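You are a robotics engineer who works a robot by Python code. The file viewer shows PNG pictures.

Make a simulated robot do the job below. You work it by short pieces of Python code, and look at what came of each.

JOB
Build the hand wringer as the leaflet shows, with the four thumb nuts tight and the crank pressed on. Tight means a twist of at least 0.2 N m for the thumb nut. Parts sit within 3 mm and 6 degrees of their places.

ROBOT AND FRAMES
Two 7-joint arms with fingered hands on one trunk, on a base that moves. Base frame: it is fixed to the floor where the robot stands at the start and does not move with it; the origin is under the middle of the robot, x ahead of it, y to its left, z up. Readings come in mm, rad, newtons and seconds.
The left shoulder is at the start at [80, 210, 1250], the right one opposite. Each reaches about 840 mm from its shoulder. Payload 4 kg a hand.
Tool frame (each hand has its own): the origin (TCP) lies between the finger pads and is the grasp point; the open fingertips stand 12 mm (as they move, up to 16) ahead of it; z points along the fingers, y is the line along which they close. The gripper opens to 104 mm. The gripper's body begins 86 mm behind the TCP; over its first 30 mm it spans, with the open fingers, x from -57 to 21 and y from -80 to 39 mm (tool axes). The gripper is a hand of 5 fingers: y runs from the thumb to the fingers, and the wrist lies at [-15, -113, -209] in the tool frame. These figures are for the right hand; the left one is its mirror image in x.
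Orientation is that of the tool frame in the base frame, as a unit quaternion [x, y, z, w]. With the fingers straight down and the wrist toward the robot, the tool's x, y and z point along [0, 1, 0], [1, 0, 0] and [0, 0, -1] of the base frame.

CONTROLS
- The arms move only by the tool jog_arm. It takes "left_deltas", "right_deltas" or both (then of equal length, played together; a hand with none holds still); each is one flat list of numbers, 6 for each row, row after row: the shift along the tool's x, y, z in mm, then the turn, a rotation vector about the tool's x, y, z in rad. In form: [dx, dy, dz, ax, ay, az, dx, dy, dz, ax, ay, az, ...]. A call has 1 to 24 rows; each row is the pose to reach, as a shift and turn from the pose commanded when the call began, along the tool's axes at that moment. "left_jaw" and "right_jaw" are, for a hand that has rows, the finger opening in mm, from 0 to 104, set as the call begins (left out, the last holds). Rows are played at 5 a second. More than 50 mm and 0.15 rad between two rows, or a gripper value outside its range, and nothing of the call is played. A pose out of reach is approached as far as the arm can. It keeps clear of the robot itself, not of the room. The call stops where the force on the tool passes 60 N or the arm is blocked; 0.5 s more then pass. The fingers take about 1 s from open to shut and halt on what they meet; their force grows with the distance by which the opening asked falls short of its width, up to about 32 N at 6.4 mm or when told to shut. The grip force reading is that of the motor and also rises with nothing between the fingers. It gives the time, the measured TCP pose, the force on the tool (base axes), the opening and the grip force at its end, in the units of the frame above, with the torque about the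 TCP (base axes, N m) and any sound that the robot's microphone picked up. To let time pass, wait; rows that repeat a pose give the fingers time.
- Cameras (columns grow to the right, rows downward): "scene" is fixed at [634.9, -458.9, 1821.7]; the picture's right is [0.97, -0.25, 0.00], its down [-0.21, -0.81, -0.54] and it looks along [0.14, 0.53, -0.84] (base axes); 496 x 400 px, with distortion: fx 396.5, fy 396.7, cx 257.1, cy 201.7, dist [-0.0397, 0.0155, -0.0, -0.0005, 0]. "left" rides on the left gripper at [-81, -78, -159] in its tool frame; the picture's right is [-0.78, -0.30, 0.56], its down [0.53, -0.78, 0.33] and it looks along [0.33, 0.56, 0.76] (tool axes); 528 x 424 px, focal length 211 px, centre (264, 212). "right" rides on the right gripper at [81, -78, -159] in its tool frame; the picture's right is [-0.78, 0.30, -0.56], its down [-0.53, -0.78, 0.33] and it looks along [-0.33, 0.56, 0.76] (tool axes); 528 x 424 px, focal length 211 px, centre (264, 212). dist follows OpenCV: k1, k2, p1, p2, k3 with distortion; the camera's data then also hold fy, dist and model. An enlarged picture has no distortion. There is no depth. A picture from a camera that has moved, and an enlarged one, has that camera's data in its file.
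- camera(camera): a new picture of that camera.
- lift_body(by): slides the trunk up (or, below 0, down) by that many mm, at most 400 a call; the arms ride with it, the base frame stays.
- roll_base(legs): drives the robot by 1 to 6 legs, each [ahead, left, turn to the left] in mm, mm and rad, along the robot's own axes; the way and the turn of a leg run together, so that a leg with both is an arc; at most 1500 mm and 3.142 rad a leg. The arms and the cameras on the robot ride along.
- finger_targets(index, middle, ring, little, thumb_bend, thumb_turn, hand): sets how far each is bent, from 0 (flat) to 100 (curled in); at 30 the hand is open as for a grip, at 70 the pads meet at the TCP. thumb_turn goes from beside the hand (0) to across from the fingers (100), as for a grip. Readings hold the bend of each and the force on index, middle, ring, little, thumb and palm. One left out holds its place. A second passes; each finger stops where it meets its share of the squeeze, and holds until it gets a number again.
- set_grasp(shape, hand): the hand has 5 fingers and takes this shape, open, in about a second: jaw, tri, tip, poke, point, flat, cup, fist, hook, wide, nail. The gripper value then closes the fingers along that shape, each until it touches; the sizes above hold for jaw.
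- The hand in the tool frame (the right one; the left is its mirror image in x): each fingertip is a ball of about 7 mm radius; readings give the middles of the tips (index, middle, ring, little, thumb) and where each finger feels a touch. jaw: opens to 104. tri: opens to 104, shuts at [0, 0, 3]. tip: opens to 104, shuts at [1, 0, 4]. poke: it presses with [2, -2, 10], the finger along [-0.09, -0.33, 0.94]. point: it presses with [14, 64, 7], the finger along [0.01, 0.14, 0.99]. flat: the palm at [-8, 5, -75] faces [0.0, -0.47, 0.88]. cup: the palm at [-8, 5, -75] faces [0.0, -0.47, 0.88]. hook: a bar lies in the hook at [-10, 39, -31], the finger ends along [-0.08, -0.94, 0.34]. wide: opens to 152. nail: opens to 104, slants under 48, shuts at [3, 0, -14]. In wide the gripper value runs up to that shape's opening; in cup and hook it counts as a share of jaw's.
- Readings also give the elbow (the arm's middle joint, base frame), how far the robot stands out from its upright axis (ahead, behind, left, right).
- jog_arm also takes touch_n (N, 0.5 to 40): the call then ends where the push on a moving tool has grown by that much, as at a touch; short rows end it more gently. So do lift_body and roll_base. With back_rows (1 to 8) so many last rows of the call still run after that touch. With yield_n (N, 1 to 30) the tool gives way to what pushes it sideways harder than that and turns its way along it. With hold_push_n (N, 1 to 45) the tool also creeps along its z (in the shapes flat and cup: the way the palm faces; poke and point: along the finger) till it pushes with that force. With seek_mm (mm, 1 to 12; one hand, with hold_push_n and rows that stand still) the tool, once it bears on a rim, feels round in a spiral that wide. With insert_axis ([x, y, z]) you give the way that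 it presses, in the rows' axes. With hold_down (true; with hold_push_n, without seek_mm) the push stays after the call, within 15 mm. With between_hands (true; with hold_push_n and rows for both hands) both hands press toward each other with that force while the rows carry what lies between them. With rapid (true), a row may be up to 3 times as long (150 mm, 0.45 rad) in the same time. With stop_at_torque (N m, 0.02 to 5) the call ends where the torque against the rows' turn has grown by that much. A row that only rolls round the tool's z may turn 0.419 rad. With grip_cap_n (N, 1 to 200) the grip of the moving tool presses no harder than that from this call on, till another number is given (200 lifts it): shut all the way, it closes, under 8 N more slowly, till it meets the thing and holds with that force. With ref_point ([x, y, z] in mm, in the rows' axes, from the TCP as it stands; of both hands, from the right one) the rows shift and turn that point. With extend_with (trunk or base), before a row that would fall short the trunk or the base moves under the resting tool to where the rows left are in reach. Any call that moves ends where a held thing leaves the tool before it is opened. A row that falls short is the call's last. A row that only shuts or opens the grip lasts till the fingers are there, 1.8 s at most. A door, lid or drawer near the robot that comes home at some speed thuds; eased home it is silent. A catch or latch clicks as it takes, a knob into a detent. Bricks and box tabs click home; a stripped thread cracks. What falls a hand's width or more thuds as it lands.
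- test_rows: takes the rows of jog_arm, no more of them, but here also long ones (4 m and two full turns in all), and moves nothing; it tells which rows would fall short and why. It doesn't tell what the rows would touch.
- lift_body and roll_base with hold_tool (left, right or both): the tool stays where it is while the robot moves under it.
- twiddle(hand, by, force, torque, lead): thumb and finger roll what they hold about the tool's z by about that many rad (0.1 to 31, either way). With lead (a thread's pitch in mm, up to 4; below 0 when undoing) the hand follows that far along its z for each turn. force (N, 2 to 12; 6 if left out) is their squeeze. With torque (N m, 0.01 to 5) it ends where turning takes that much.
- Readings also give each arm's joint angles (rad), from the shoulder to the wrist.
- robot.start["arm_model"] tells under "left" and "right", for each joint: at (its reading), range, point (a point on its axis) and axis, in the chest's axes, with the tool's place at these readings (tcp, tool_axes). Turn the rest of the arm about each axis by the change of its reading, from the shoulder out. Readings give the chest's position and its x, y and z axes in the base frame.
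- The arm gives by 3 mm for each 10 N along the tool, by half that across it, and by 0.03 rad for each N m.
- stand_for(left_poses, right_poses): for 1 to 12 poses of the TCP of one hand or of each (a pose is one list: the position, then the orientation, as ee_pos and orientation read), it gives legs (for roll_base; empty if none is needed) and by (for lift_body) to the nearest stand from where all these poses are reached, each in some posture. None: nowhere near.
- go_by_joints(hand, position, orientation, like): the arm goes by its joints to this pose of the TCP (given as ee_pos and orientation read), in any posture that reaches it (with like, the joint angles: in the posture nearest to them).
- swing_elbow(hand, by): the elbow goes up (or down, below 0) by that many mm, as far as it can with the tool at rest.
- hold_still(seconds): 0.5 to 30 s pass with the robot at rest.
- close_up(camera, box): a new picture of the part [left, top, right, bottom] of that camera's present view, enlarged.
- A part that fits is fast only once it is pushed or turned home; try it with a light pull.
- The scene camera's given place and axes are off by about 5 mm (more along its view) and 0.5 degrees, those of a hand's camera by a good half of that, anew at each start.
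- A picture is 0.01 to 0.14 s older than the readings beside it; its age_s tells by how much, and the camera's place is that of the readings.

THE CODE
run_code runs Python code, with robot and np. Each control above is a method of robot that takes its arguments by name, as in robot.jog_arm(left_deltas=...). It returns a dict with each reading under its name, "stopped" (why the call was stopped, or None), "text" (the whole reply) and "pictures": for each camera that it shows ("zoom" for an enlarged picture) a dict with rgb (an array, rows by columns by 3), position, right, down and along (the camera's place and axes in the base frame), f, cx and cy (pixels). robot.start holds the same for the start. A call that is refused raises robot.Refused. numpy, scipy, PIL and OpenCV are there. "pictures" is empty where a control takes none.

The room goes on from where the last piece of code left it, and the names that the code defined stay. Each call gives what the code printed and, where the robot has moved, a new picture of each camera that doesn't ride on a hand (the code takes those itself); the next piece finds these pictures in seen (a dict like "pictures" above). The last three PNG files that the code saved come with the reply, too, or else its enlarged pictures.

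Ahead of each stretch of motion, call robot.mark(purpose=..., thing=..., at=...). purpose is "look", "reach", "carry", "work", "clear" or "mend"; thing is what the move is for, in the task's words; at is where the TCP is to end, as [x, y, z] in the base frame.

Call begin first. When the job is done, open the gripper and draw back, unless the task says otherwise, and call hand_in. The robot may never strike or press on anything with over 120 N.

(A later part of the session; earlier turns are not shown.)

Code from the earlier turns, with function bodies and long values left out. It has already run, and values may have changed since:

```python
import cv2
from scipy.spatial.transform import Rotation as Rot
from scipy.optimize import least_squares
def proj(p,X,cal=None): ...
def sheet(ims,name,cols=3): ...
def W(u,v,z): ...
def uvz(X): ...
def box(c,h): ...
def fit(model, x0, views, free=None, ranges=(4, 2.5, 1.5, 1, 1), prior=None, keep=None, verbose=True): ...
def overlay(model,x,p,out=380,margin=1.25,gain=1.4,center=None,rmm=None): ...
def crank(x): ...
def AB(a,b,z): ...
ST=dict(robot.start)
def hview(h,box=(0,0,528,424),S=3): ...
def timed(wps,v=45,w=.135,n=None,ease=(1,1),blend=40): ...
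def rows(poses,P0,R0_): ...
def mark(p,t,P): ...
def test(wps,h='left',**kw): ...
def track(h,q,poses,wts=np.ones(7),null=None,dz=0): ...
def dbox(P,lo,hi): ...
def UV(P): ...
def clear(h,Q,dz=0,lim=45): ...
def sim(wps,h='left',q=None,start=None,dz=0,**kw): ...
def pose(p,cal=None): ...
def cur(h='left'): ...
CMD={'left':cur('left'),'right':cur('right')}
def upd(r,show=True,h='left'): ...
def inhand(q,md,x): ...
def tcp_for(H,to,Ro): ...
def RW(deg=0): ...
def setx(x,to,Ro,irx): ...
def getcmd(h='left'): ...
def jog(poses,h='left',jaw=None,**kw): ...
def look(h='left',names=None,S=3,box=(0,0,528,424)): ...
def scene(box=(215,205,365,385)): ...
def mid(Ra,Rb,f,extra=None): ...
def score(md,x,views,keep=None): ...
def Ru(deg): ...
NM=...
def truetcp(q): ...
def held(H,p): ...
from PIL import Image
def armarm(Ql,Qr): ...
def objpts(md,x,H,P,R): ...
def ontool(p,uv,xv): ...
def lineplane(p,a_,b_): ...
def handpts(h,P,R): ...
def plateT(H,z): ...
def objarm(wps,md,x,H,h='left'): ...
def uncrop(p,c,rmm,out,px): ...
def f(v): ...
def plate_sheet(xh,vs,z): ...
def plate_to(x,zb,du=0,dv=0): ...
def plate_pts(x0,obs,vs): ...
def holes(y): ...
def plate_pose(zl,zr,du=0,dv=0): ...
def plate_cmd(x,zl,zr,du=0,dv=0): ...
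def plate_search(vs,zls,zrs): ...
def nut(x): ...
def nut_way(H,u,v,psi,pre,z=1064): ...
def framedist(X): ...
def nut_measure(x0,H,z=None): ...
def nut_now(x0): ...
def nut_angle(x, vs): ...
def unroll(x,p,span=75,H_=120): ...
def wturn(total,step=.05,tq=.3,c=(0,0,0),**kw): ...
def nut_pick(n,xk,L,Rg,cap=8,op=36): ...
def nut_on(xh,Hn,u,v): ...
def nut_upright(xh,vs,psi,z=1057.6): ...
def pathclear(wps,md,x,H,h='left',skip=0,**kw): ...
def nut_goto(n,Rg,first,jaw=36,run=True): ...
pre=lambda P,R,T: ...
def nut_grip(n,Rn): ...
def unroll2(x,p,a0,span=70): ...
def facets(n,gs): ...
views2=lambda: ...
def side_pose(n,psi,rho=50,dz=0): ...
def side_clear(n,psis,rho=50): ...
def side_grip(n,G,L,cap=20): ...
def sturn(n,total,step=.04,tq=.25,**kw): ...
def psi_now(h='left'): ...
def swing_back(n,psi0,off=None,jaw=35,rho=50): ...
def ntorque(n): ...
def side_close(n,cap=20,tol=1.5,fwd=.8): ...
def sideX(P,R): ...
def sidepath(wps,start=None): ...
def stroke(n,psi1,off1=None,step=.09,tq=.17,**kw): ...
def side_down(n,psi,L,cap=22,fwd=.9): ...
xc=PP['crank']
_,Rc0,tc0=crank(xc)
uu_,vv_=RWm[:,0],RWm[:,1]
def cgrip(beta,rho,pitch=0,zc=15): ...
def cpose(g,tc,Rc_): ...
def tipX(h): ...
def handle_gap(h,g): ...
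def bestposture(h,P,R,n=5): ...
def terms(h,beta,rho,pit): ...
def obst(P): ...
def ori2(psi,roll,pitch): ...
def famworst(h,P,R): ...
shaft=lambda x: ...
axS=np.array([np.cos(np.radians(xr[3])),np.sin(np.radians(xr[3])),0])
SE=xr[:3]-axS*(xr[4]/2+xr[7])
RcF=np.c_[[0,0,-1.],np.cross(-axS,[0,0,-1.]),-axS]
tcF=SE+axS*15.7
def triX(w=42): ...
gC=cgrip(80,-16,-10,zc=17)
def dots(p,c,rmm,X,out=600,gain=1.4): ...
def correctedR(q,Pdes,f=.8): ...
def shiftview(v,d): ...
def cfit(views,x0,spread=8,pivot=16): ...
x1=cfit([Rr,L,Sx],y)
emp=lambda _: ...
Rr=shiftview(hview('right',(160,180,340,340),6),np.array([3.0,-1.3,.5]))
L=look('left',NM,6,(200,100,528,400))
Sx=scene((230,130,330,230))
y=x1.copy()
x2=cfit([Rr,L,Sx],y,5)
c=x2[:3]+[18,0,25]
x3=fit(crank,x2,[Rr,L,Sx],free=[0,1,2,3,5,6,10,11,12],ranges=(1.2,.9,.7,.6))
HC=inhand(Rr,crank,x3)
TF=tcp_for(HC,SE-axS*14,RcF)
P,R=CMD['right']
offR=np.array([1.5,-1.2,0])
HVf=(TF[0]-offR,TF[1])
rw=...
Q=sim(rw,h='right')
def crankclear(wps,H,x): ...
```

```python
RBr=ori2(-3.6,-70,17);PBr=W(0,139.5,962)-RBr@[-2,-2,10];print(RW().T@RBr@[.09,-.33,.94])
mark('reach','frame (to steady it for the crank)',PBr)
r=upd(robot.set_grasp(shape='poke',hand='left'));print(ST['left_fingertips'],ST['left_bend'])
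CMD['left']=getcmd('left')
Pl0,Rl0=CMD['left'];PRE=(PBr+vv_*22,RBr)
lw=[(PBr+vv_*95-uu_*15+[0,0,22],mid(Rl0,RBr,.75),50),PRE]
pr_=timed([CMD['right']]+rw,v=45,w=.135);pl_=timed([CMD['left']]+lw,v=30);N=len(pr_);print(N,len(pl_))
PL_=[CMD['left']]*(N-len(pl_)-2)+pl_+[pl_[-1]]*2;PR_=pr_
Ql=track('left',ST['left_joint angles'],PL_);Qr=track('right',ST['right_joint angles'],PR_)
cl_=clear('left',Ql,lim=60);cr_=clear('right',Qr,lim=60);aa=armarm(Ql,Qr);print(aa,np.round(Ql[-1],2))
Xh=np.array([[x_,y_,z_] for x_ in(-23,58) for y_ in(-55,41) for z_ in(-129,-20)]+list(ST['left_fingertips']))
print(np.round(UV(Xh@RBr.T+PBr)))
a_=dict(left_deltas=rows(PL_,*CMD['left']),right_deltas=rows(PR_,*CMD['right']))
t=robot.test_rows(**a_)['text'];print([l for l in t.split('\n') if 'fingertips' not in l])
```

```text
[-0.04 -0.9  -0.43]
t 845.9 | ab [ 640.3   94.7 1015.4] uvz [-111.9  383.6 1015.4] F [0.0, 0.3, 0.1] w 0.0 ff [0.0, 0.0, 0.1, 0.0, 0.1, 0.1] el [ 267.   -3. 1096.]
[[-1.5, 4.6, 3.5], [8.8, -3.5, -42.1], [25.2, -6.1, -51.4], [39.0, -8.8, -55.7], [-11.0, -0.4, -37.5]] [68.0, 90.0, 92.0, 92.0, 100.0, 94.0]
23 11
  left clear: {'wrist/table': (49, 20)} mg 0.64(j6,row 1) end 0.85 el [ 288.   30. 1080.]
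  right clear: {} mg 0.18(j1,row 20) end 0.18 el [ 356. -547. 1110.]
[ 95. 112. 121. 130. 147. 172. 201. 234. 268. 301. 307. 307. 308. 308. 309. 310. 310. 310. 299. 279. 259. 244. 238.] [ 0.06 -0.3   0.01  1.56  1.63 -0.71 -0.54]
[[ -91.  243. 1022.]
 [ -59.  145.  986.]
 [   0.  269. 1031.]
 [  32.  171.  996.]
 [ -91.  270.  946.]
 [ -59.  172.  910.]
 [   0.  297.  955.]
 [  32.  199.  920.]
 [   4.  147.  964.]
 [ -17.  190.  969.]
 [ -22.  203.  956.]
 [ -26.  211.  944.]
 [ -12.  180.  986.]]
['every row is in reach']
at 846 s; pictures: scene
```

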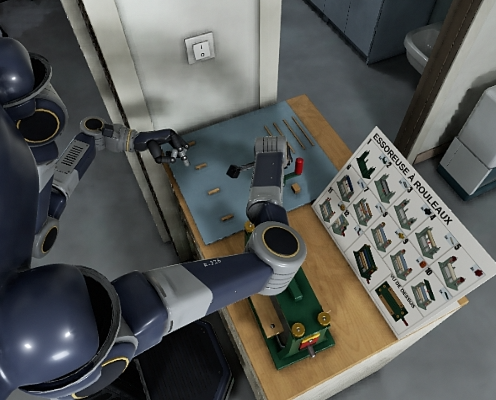

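```python
PBr=PBr-3.5*uu_;PRE=(PBr+vv_*20,RBr);lw=[(PBr+vv_*95-uu_*15+[0,0,22],mid(Rl0,RBr,.75),50),PRE]
pl_=timed([CMD['left']]+lw,v=30);PL_=[CMD['left']]*(N-len(pl_)-2)+pl_+[pl_[-1]]*2
a_=dict(left_deltas=rows(PL_,*CMD['left']),right_deltas=rows(PR_,*CMD['right']))
mark('carry','crank',HVf[0])
r=upd(robot.jog_arm(**a_),h='right')
CMD['left']=getcmd('left');CMD['right']=getcmd('right')
print(CMD['right'][0]-HVf[0],CMD['left'][0]-PRE[0],ST['right_joint angles'],ST['left_joint angles'],ST['chest position'],ST['left_ft_force'],ST['right_fingertips'],ST['right_touch'])
vR=hview('right',(0,0,528,424),2);vL=hview('left',(0,0,528,424),2);Image.fromarray(vR['rgb']).save('a.png');Image.fromarray(vL['rgb']).save('b.png')
```

```text
t 851.7 | ab [ 711.3 -489.5  943.9] uvz [  -4.1 -194.9  943.9] F [-0.2, 0.1, -1.4] w 17.2 ff [6.1, 13.5, 0.1, 0.1, 18.9, 0.0] el [ 354. -546. 1115.]
[-0.18 -0.12  0.13] [0.22 0.27 0.07] [1.681, 0.593, -1.405, 1.037, 1.831, -1.354, -0.271] [0.068, -0.305, 0.002, 1.553, 1.63, -0.717, -0.541] [341.1, -111.4, 1364.8] [0.3, 0.2, -0.6] [[8.7, 13.0, 3.3], [-10.2, 17.3, 3.9], [-25.4, -4.7, -65.2], [-37.2, -6.8, -70.9], [-0.1, -14.5, 1.7]] [[5.5, 8.9, 4.9], [-9.3, 15.0, 2.4], None, None, [-0.4, -10.5, 1.4]]
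at 852 s; pictures: scene, a.png, b.png
```

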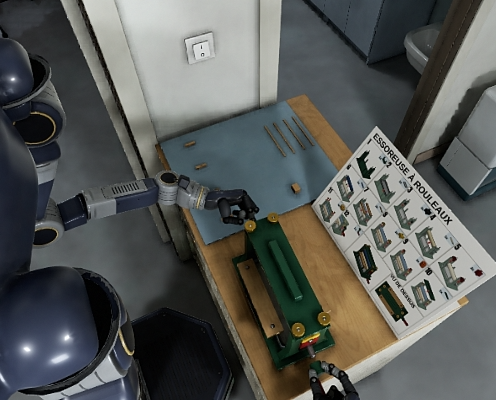

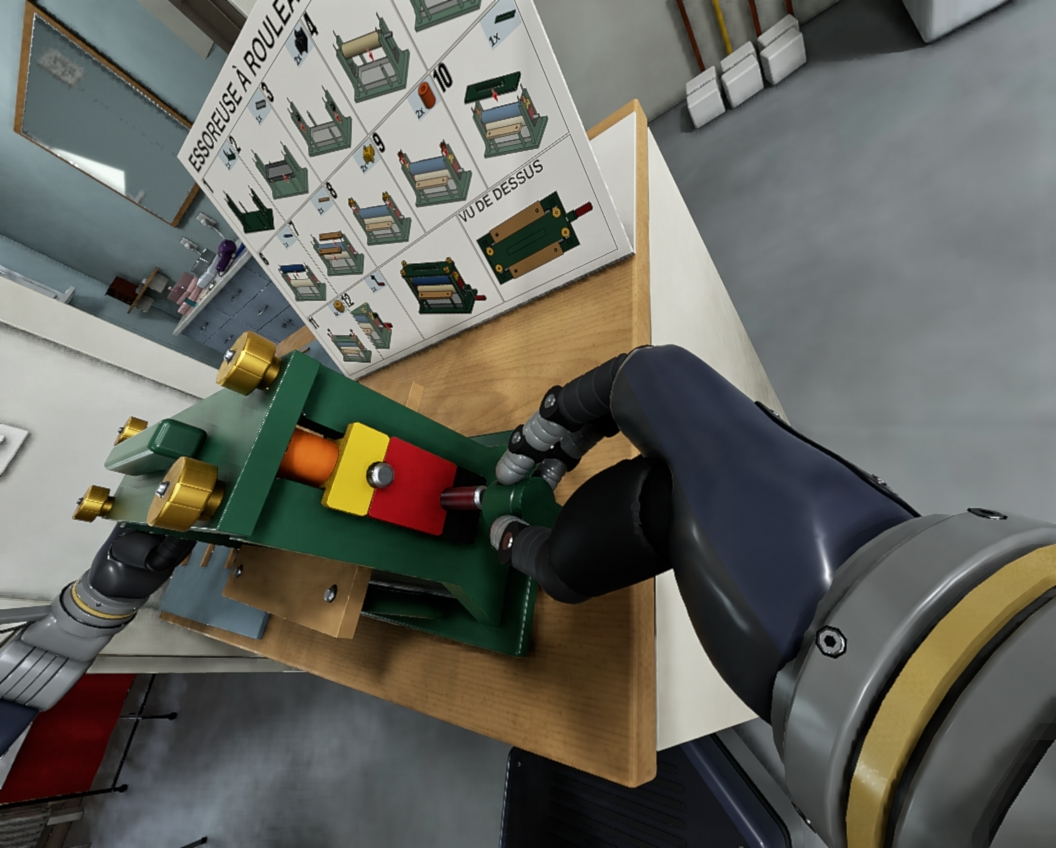

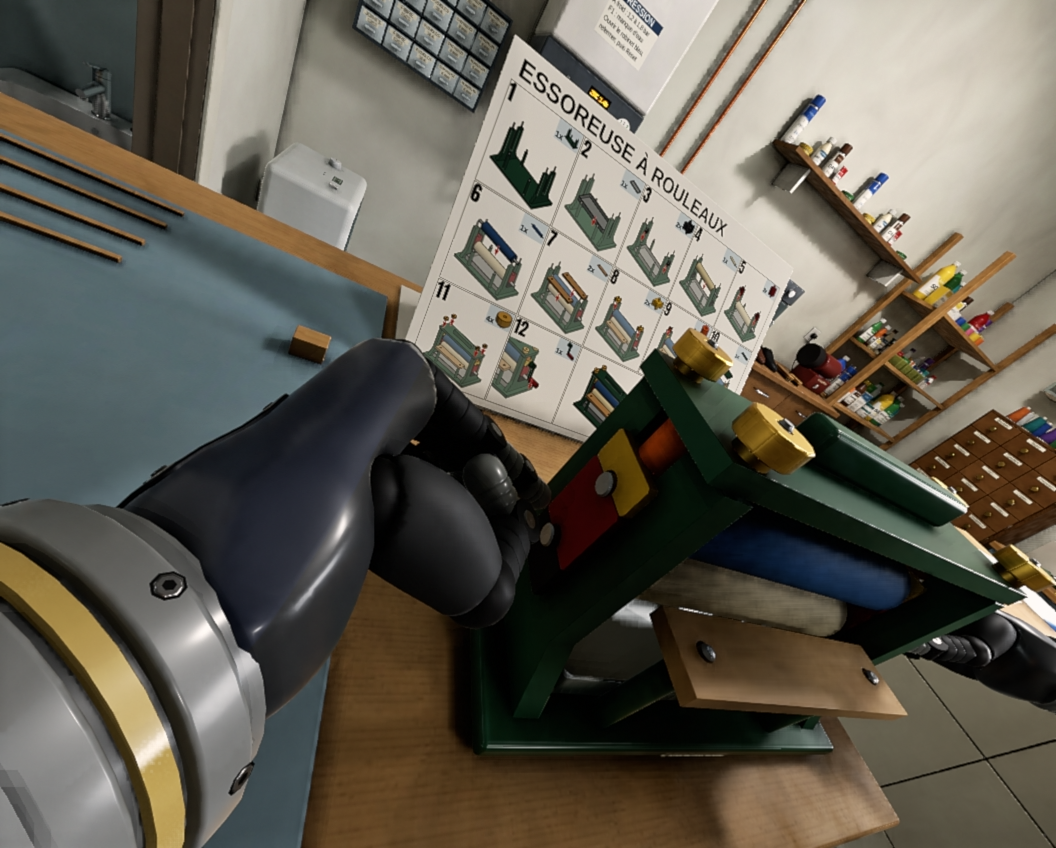

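```python
def cviews():
    return [look('right',NM,6,(40,160,340,340)),scene((270,310,375,400))]
# crank model with angles about the final orientation (no gimbal trouble)
def crankF(x):
    pr,_,_=crank(np.r_[0,0,0,0,x3[4:11],0,0]);return pr,RcF@Rot.from_rotvec(x[3:6],degrees=True).as_matrix(),np.array(x[:3])
def toF(to,Ro): return np.r_[to,Rot.from_matrix(RcF.T@Ro).as_rotvec(degrees=True)]
def cfitF(vs,y0,spread=6,keep=None):
    best=[];_,Ro,to=crankF(y0);pv=to+Ro@[0,0,16]
    for rx in(-spread,0,spread):
        for ry in(-spread,0,spread):
            R_=Ro@Rot.from_euler('xy',[rx,ry],degrees=True).as_matrix();y=toF(pv-R_@[0,0,16],R_)
            y=fit(crankF,y,vs,ranges=(2.5,1.5,1,.7),verbose=False,keep=keep);best.append((score(crankF,y,vs,keep),y))
    best.sort(key=lambda o:-o[0].sum())
    for s,y in best[:4]: print(np.round(s,2),'mouth du,dv,dz',np.round(RW().T@(y[:3]-SE),1),'rot',np.round(y[3:],1))
    return best[0][1]
vs=cviews();y0=toF(*held(HC,vs[0]));print(RW().T@(y0[:3]-SE),y0[3:])
yF=cfitF(vs,y0)
def cshow(y,vs,rmm=50):
    c=y[:3]-axS*15-[0,0,10]
    sheet([overlay(emp,None,p,700,2.0,center=c,rmm=rmm) for p in vs]+[overlay(crankF,y,p,700,2.0,center=c,rmm=rmm) for p in vs],'a.png',len(vs))
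cshow(yF,vs)
```

```text
locate right n 1517 inl 0.47   true-meas [-1.21  0.3   0.83] [-0.4 -5.6 -0.3]
[ -3.63 -11.77   1.72] [0.12 0.04 0.27]
[0.13 0.4 ] mouth du,dv,dz [ -2.4 -11.7   1.9] rot [ 2.8  6.4 -5. ]
[0.1 0.4] mouth du,dv,dz [ -4.5 -11.8   2.3] rot [1.2 6.3 2.3]
[0.15 0.28] mouth du,dv,dz [ -5.3 -11.6   2.5] rot [-2.   7.   4.4]
[0.13 0.25] mouth du,dv,dz [ -2.4 -12.5   0. ] rot [4.6 1.6 1.3]
at 852 s; pictures: a.png
```

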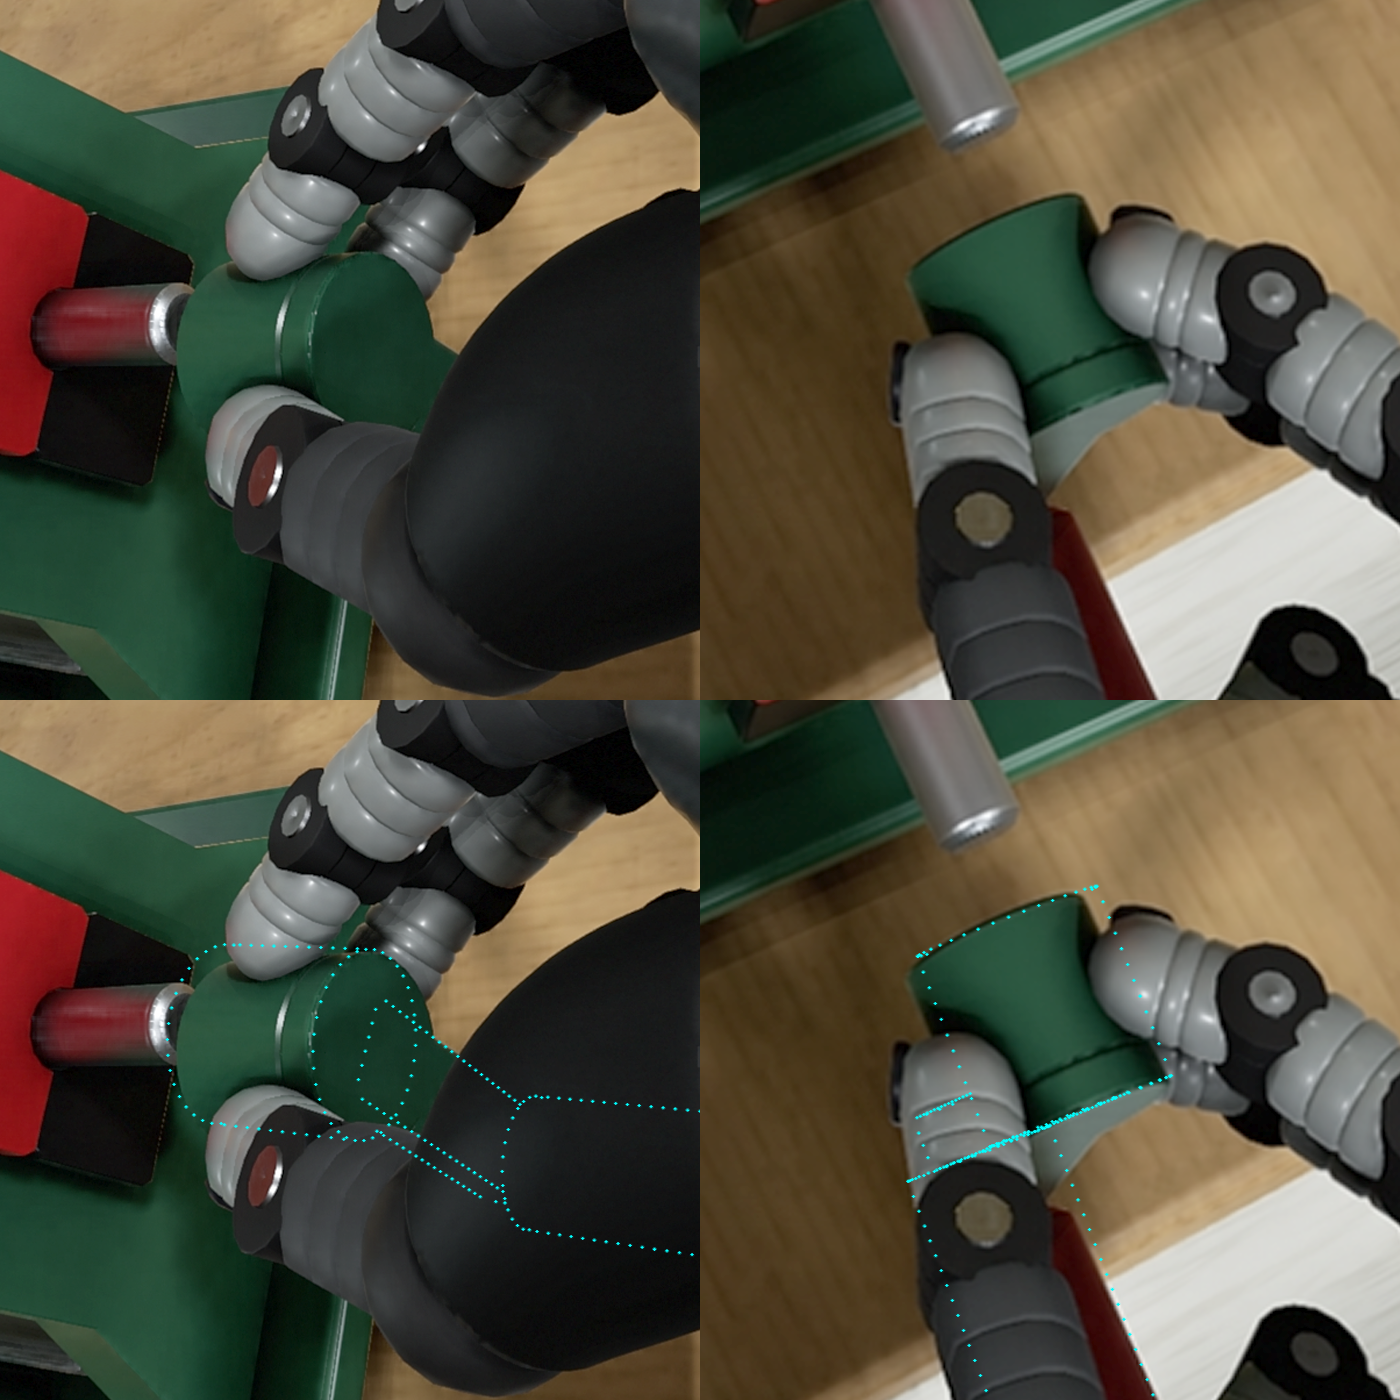

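```python
def cropmap(p,c,rmm,out):
    uv=proj(p,c[None])[0];rp=rmm*p['f']/np.linalg.norm(pose(p)[0]-c);return uv,rp
c=yF[:3]-axS*15-[0,0,10]
def gridcrop(p,c,rmm,out=950,gain=2.0):
    im=np.ascontiguousarray(overlay(emp,None,p,out,gain,center=c,rmm=rmm))
    for k in range(0,out,100):
        cv2.line(im,(k,0),(k,12),(255,0,255),1);cv2.line(im,(0,k),(12,k),(255,0,255),1)
    return im
cc=yF[:3]-axS*10-[0,0,3]
sheet([gridcrop(p,cc,32) for p in vs],'a.png',2)
```

```text
at 852 s; pictures: a.png
```

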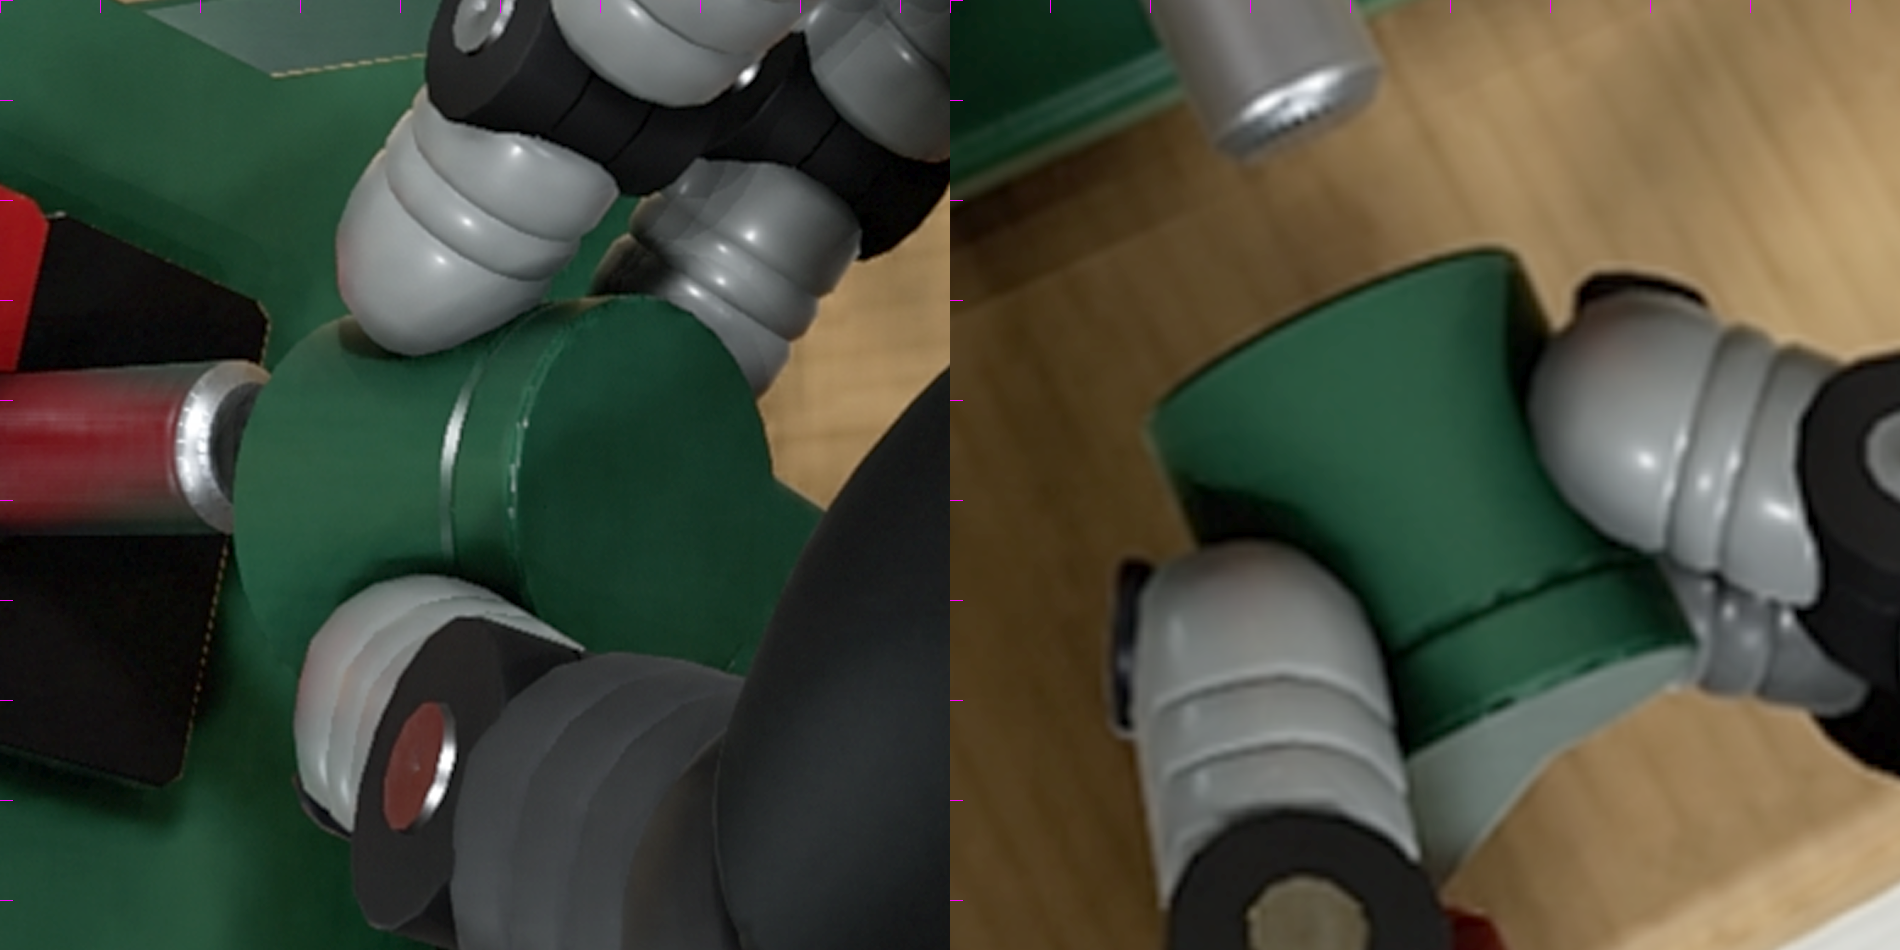

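```python
from scipy.spatial import cKDTree
def tocrop(p,X,c,rmm,out=950):
    c2=proj(p,c);r_=rmm*p['f']/np.linalg.norm(pose(p)[0]-c);return (proj(p,X)-c2)*out/(2*r_)+out/2
TH_=np.linspace(0,2*np.pi,721)
def circ(r_,z_): return np.c_[r_*np.cos(TH_),r_*np.sin(TH_),np.full(len(TH_),z_)]
def sil(p,Ro,to,r_,z0,z1):
    C=(pose(p)[0]-to)@Ro;a0=np.arctan2(C[1],C[0]);da=np.arccos(r_/np.hypot(*C[:2]));zz=np.linspace(z0,z1,200)
    return np.concatenate([np.c_[np.full(200,r_*np.cos(a0+s*da)),np.full(200,r_*np.sin(a0+s*da)),zz] for s in(1,-1)])
def sdist(U,pts):
    pts=np.array(pts,float);i=cKDTree(U).query(pts)[1];i=np.clip(i,1,len(U)-2);t=U[i+1]-U[i-1];t/=np.linalg.norm(t,axis=1,keepdims=True)+1e-9;d=pts-U[i];return d[:,0]*t[:,1]-d[:,1]*t[:,0]
obsC=[dict(m=[(340,318),(305,336),(272,372),(248,416),(236,470),(234,520),(240,580),(258,628),(290,670)],g=[(478,368),(458,415),(448,470),(446,520),(449,555)],
 t=[(560,338),(535,395),(519,450),(514,500),(520,560),(540,605),(640,295),(685,310),(725,345),(755,400),(772,470)],a=[(778,480),(823,510)],
 S=[(20,372),(150,366),(20,535),(150,534)],E=[(175,450),(185,400),(212,368),(245,361),(190,505),(222,531)]),
 dict(m=[(200,412),(225,385),(280,350),(350,311),(420,279),(490,254),(540,247)],s=[(196,435),(222,490),(246,545),(568,262),(598,328),(715,575),(742,635)],g=[(455,655),(520,617),(600,583),(680,558)],
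 t=[(460,757),(520,720),(600,683),(680,655),(735,645),(735,680),(680,700),(620,742)],a=[(605,755),(550,820),(505,875)],S=[(195,0),(262,140),(400,0),(430,62)],E=[(275,128),(330,82),(400,58)])]
def cres(y,obs,vs,c,rmm):
    _,Ro,to=crankF(y[:6]);r_,hh,zg,wa=y[6:10];out=[]
    for i,(p,o) in enumerate(zip(vs,obs)):
        sh=y[10+2*i:12+2*i];f=lambda X,R_=Ro,t_=to:tocrop(p,X@R_.T+t_,c,rmm)+sh;sc=950/(2*rmm)
        cur_={'m':lambda:f(circ(r_,.5)),'g':lambda:f(circ(r_,zg)),'t':lambda:f(circ(r_-.25,hh-.25)),'s':lambda:f(sil(p,Ro,to,r_,-3,hh+3)),
         'a':lambda:f(np.c_[np.linspace(5,60,200),np.full(200,wa/2),np.full(200,hh-.25)]),'h':lambda:f(sil(p,Ro,to+Ro@[53.5,0,0],10.2,20,80),Ro,to+Ro@[53.5,0,0]),
         'S':lambda:f(sil(p,RcF,SE,5.9,-30,2),RcF,SE),'E':lambda:f(circ(5.9,-1.5),RcF,SE)}
        for k,pts in o.items(): out.append(sdist(cur_[k](),pts)/sc)
        out.append(sh/sc*.15)
    out.append([(r_-12.2)*.5,(hh-24.5)*.5,(wa-13.75)*.5]);return np.concatenate(out)
y=np.r_[y0,12.2,24.5,18,13.75,0,0,0,0]
s=least_squares(cres,y,args=(obsC,vs,cc,32),loss='soft_l1',f_scale=.2,x_scale=np.r_[np.ones(10),np.full(4,15)],diff_step=None);y=s.x
print('mouth',np.round(RW().T@(y[:3]-SE),2),'rot',np.round(y[3:6],1),y[6:10],y[10:]/14.8,'rms',np.sqrt(np.mean(s.fun**2)))
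print(np.round(np.sqrt(np.diag(np.linalg.inv(s.jac.T@s.jac)))*.2,2))
yM=y.copy();cshow(yM[:6],vs)
```

```text
mouth [ -4.48 -12.38   0.13] rot [ 0.8 -2.5 -9.5] [12.64 25.51 20.03 13.4 ] [ 0.87  0.11 -0.17 -0.13] rms 0.1846528132397351
[0.12 0.21 0.3  0.27 0.27 1.22 0.06 0.1  0.12 0.54 1.8  1.21 1.76 2.63]
at 852 s; pictures: a.png
```

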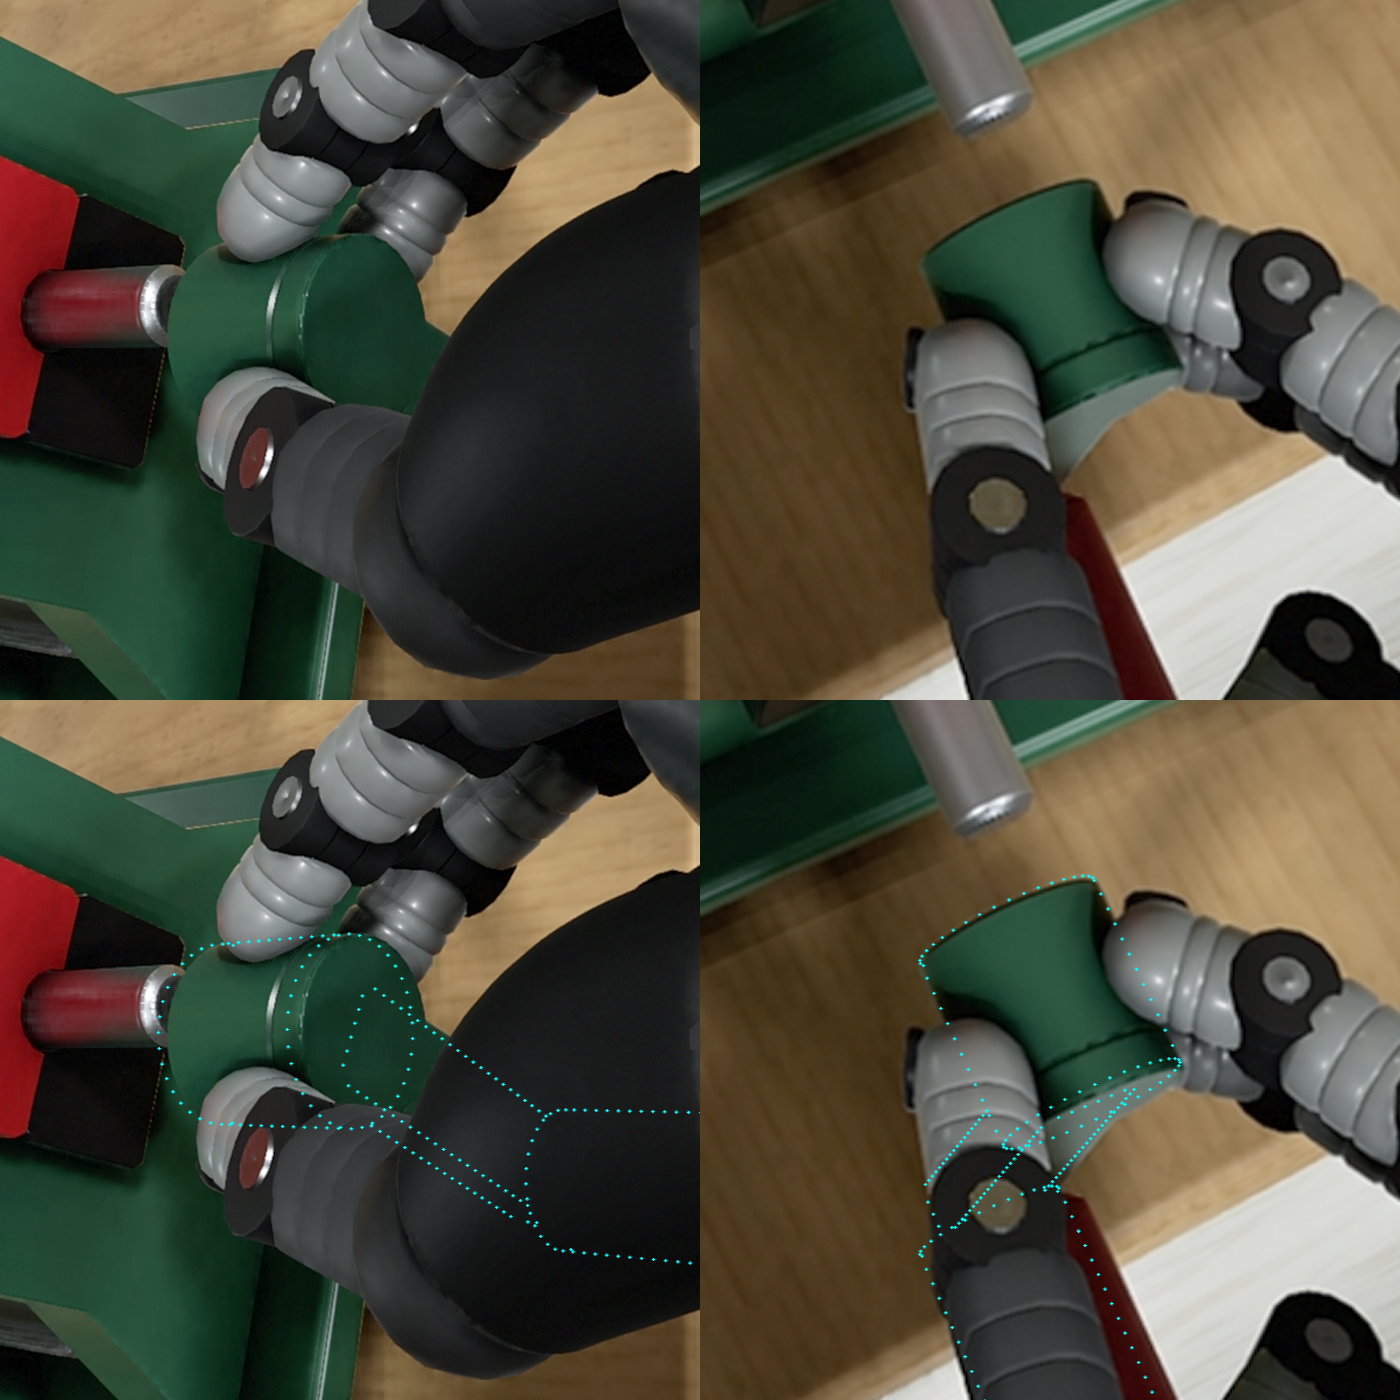

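```python
def recrop(p,pts,c1,r1,o1,c2,r2,o2=950):
    a=proj(p,c1);ra=r1*p['f']/np.linalg.norm(pose(p)[0]-c1);b=proj(p,c2);rb=r2*p['f']/np.linalg.norm(pose(p)[0]-c2)
    return (((np.array(pts,float)-o1/2)*2*ra/o1+a)-b)*o2/(2*rb)+o2/2
cM=yM[:3]-axS*15-[0,0,10]
obsC[1]['h']=recrop(vs[1],[(386,506),(415,570),(445,635),(472,695)],cM,50,700,cc,32).tolist()
s=least_squares(cres,yM,args=(obsC,vs,cc,32),loss='soft_l1',f_scale=.2,x_scale=np.r_[np.ones(10),np.full(4,15)]);y=s.x
print('mouth',np.round(RW().T@(y[:3]-SE),2),'rot',np.round(y[3:6],1),y[6:10],y[10:]/14.8,'rms',np.sqrt(np.mean(s.fun**2)))
yM=y.copy();x3[5]=12.6;x3[6]=25.4;x3[7]=5.6;x3[10]=47;cshow(yM[:6],vs)
L=look('left',NM,4);Pt,Rt=truetcp(L);print('left tip',uvz(Pt+Rt@ST['left_fingertips'][0]),Pt-CMD['left'][0])
```

```text
mouth [ -4.48 -12.35   0.2 ] rot [ 0.8 -2.2 -6.6] [12.66 25.46 19.97 12.14] [ 0.87  0.12 -0.17 -0.13] rms 0.19720889705097722
  locate left n 1688 inl 0.44   true-meas [ 0.71 -1.37  1.79] [ 0.1 -5.1 -0.3]
left tip [ -1.34 165.33 967.76] [ 1.42 -1.48  1.45]
at 852 s; pictures: a.png
```

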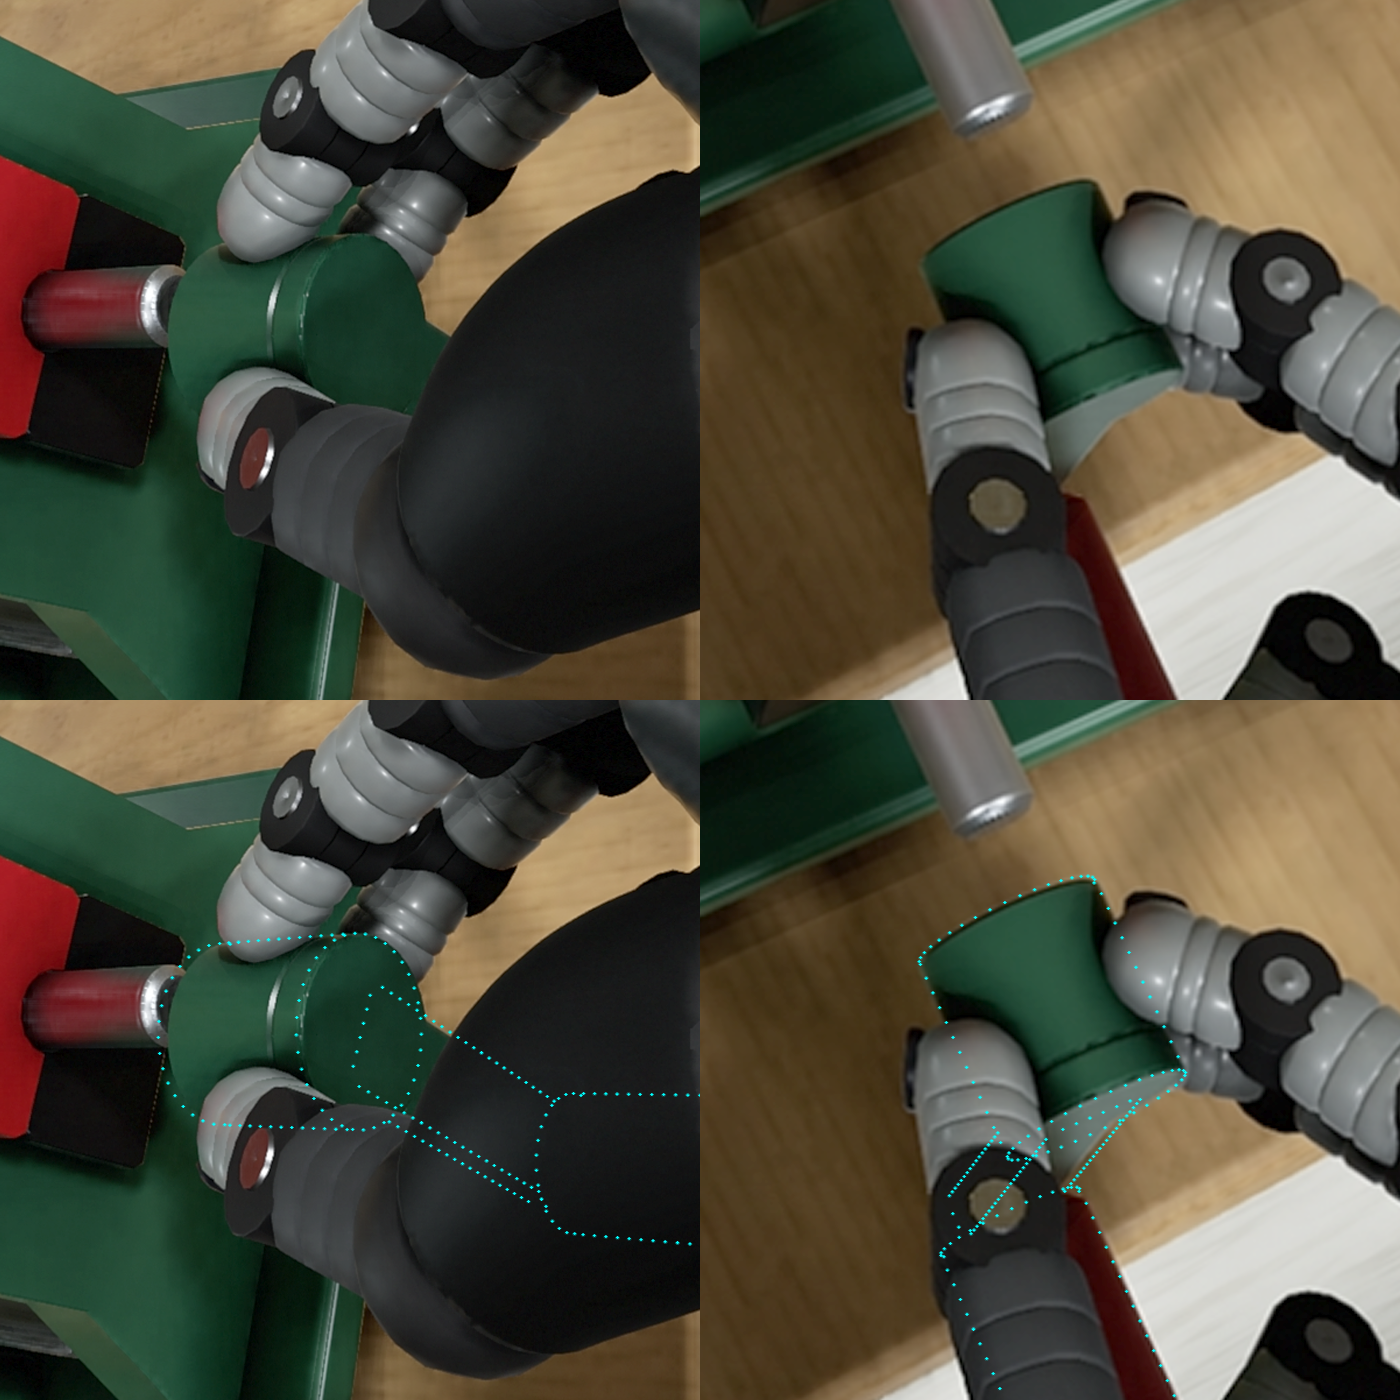

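```python
def crank_cmd(y,goal):
    _,Ro,to=crankF(y[:6]);D=RcF@Ro.T;P,R=CMD['right'];Pt=truetcp(vs[0])[0];mouth_cmd=to+(P-Pt)
    return goal+(P-Pt)+D@(P-mouth_cmd),D@R
T=crank_cmd(yM,SE-axS*3.5);P,R=CMD['right'];print(RW().T@(T[0]-P))
Pl0,Rl0=CMD['left'];dl=[3,7,11,14,16,17.5,18.5,19.5,20.5,21.5,22.5]
PL_=[(Pl0-vv_*d+min(1,d/14)*np.array([0,0,-4.])+min(1,d/14)*uu_*1.5,Rl0) for d in dl]
PR_=[(P+(T[0]-P)*s_,mid(R,T[1],s_)) for s_ in(.2,.5,.8,1)]+[T]*(len(dl)-4)
mark('carry','crank',T[0])
r=upd(robot.jog_arm(left_deltas=rows(PL_,*CMD['left']),right_deltas=rows(PR_,*CMD['right']),touch_n=2.5),h='left')
CMD['left']=getcmd('left');CMD['right']=getcmd('right');print(CMD['right'][0]-T[0],RW().T@(CMD['left'][0]-Pl0),ST['right_ft_force'],ST['right_fingertips'],ST['left_touch'])
Hc2=(lambda Pt,Rt,Ro,to:(Rt.T@(to-Pt),Rt.T@Ro))(*truetcp(vs[0]),*crankF(yM[:6])[1:]);vs_old=vs
vs=cviews();y0=toF(*held(Hc2,vs[0]));print('by hand pose',RW().T@(y0[:3]-SE),y0[3:])
cc=y0[:3]-axS*10-[0,0,3]
sheet([gridcrop(p,cc,32) for p in vs]+[overlay(crankF,y0,p,950,2.0,center=cc,rmm=32) for p in vs],'a.png',2)
```

```text
[ 4.33  8.68 -1.13]
t 854.8 | ab [ 733.7 -146.9  959.2] uvz [ -3.4 148.4 959.2] F [0.5, 2.2, 0.5] w 0.0 ff [1.1, 0.0, 0.0, 0.0, 0.1, 0.1] el [ 282.   31. 1085.]
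  > stopped in row 11 (right hand): the held thing left the tool; the commanded pose is now the measured one
[ 0.18 -0.17  0.19] [  1.04 -21.85  -4.2 ] [0.1, 0.1, 0.6] [[8.2, 7.2, 3.2], [-8.9, 7.6, 4.2], [-24.8, -7.3, -55.3], [-36.3, -7.8, -62.2], [0.1, -7.6, 2.8]] [[-4.3, 2.9, 10.3], None, None, None, None]
  locate right n 1560 inl 0.46   true-meas [-2.01  1.08  0.73] [-0.1 -5.4 -3.2]
by hand pose [ 1.5  -3.22 -0.47] [ 0.07 -0.05 -0.  ]
at 855 s; pictures: scene, a.png
```

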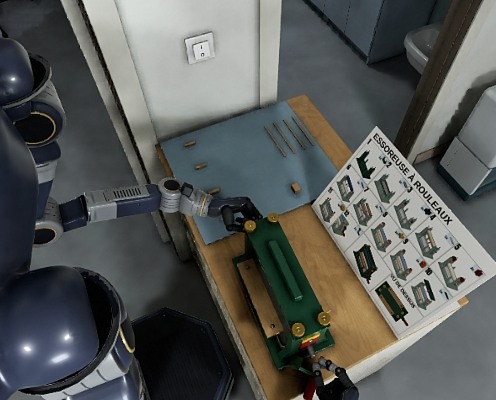

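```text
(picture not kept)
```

```python
Sx=scene((265,320,365,400));Image.fromarray(cv2.resize(Sx['rgb'],None,fx=2,fy=2,interpolation=cv2.INTER_CUBIC)).save('a.png')
Rr=look('right',NM,4,(60,160,400,424));Image.fromarray((255*(Rr['rgb']/255.)**(1/1.3)).astype(np.uint8)).save('b.png')
Image.fromarray(hview('left',(380,270,528,400),6)['rgb']).save('c.png')
print(ST['clock'])
```

```text
locate right n 1527 inl 0.48   true-meas [-2.01  1.07  0.73] [-1.  -5.4 -3.1]
854.8
at 855 s; pictures: a.png, b.png, c.png
```

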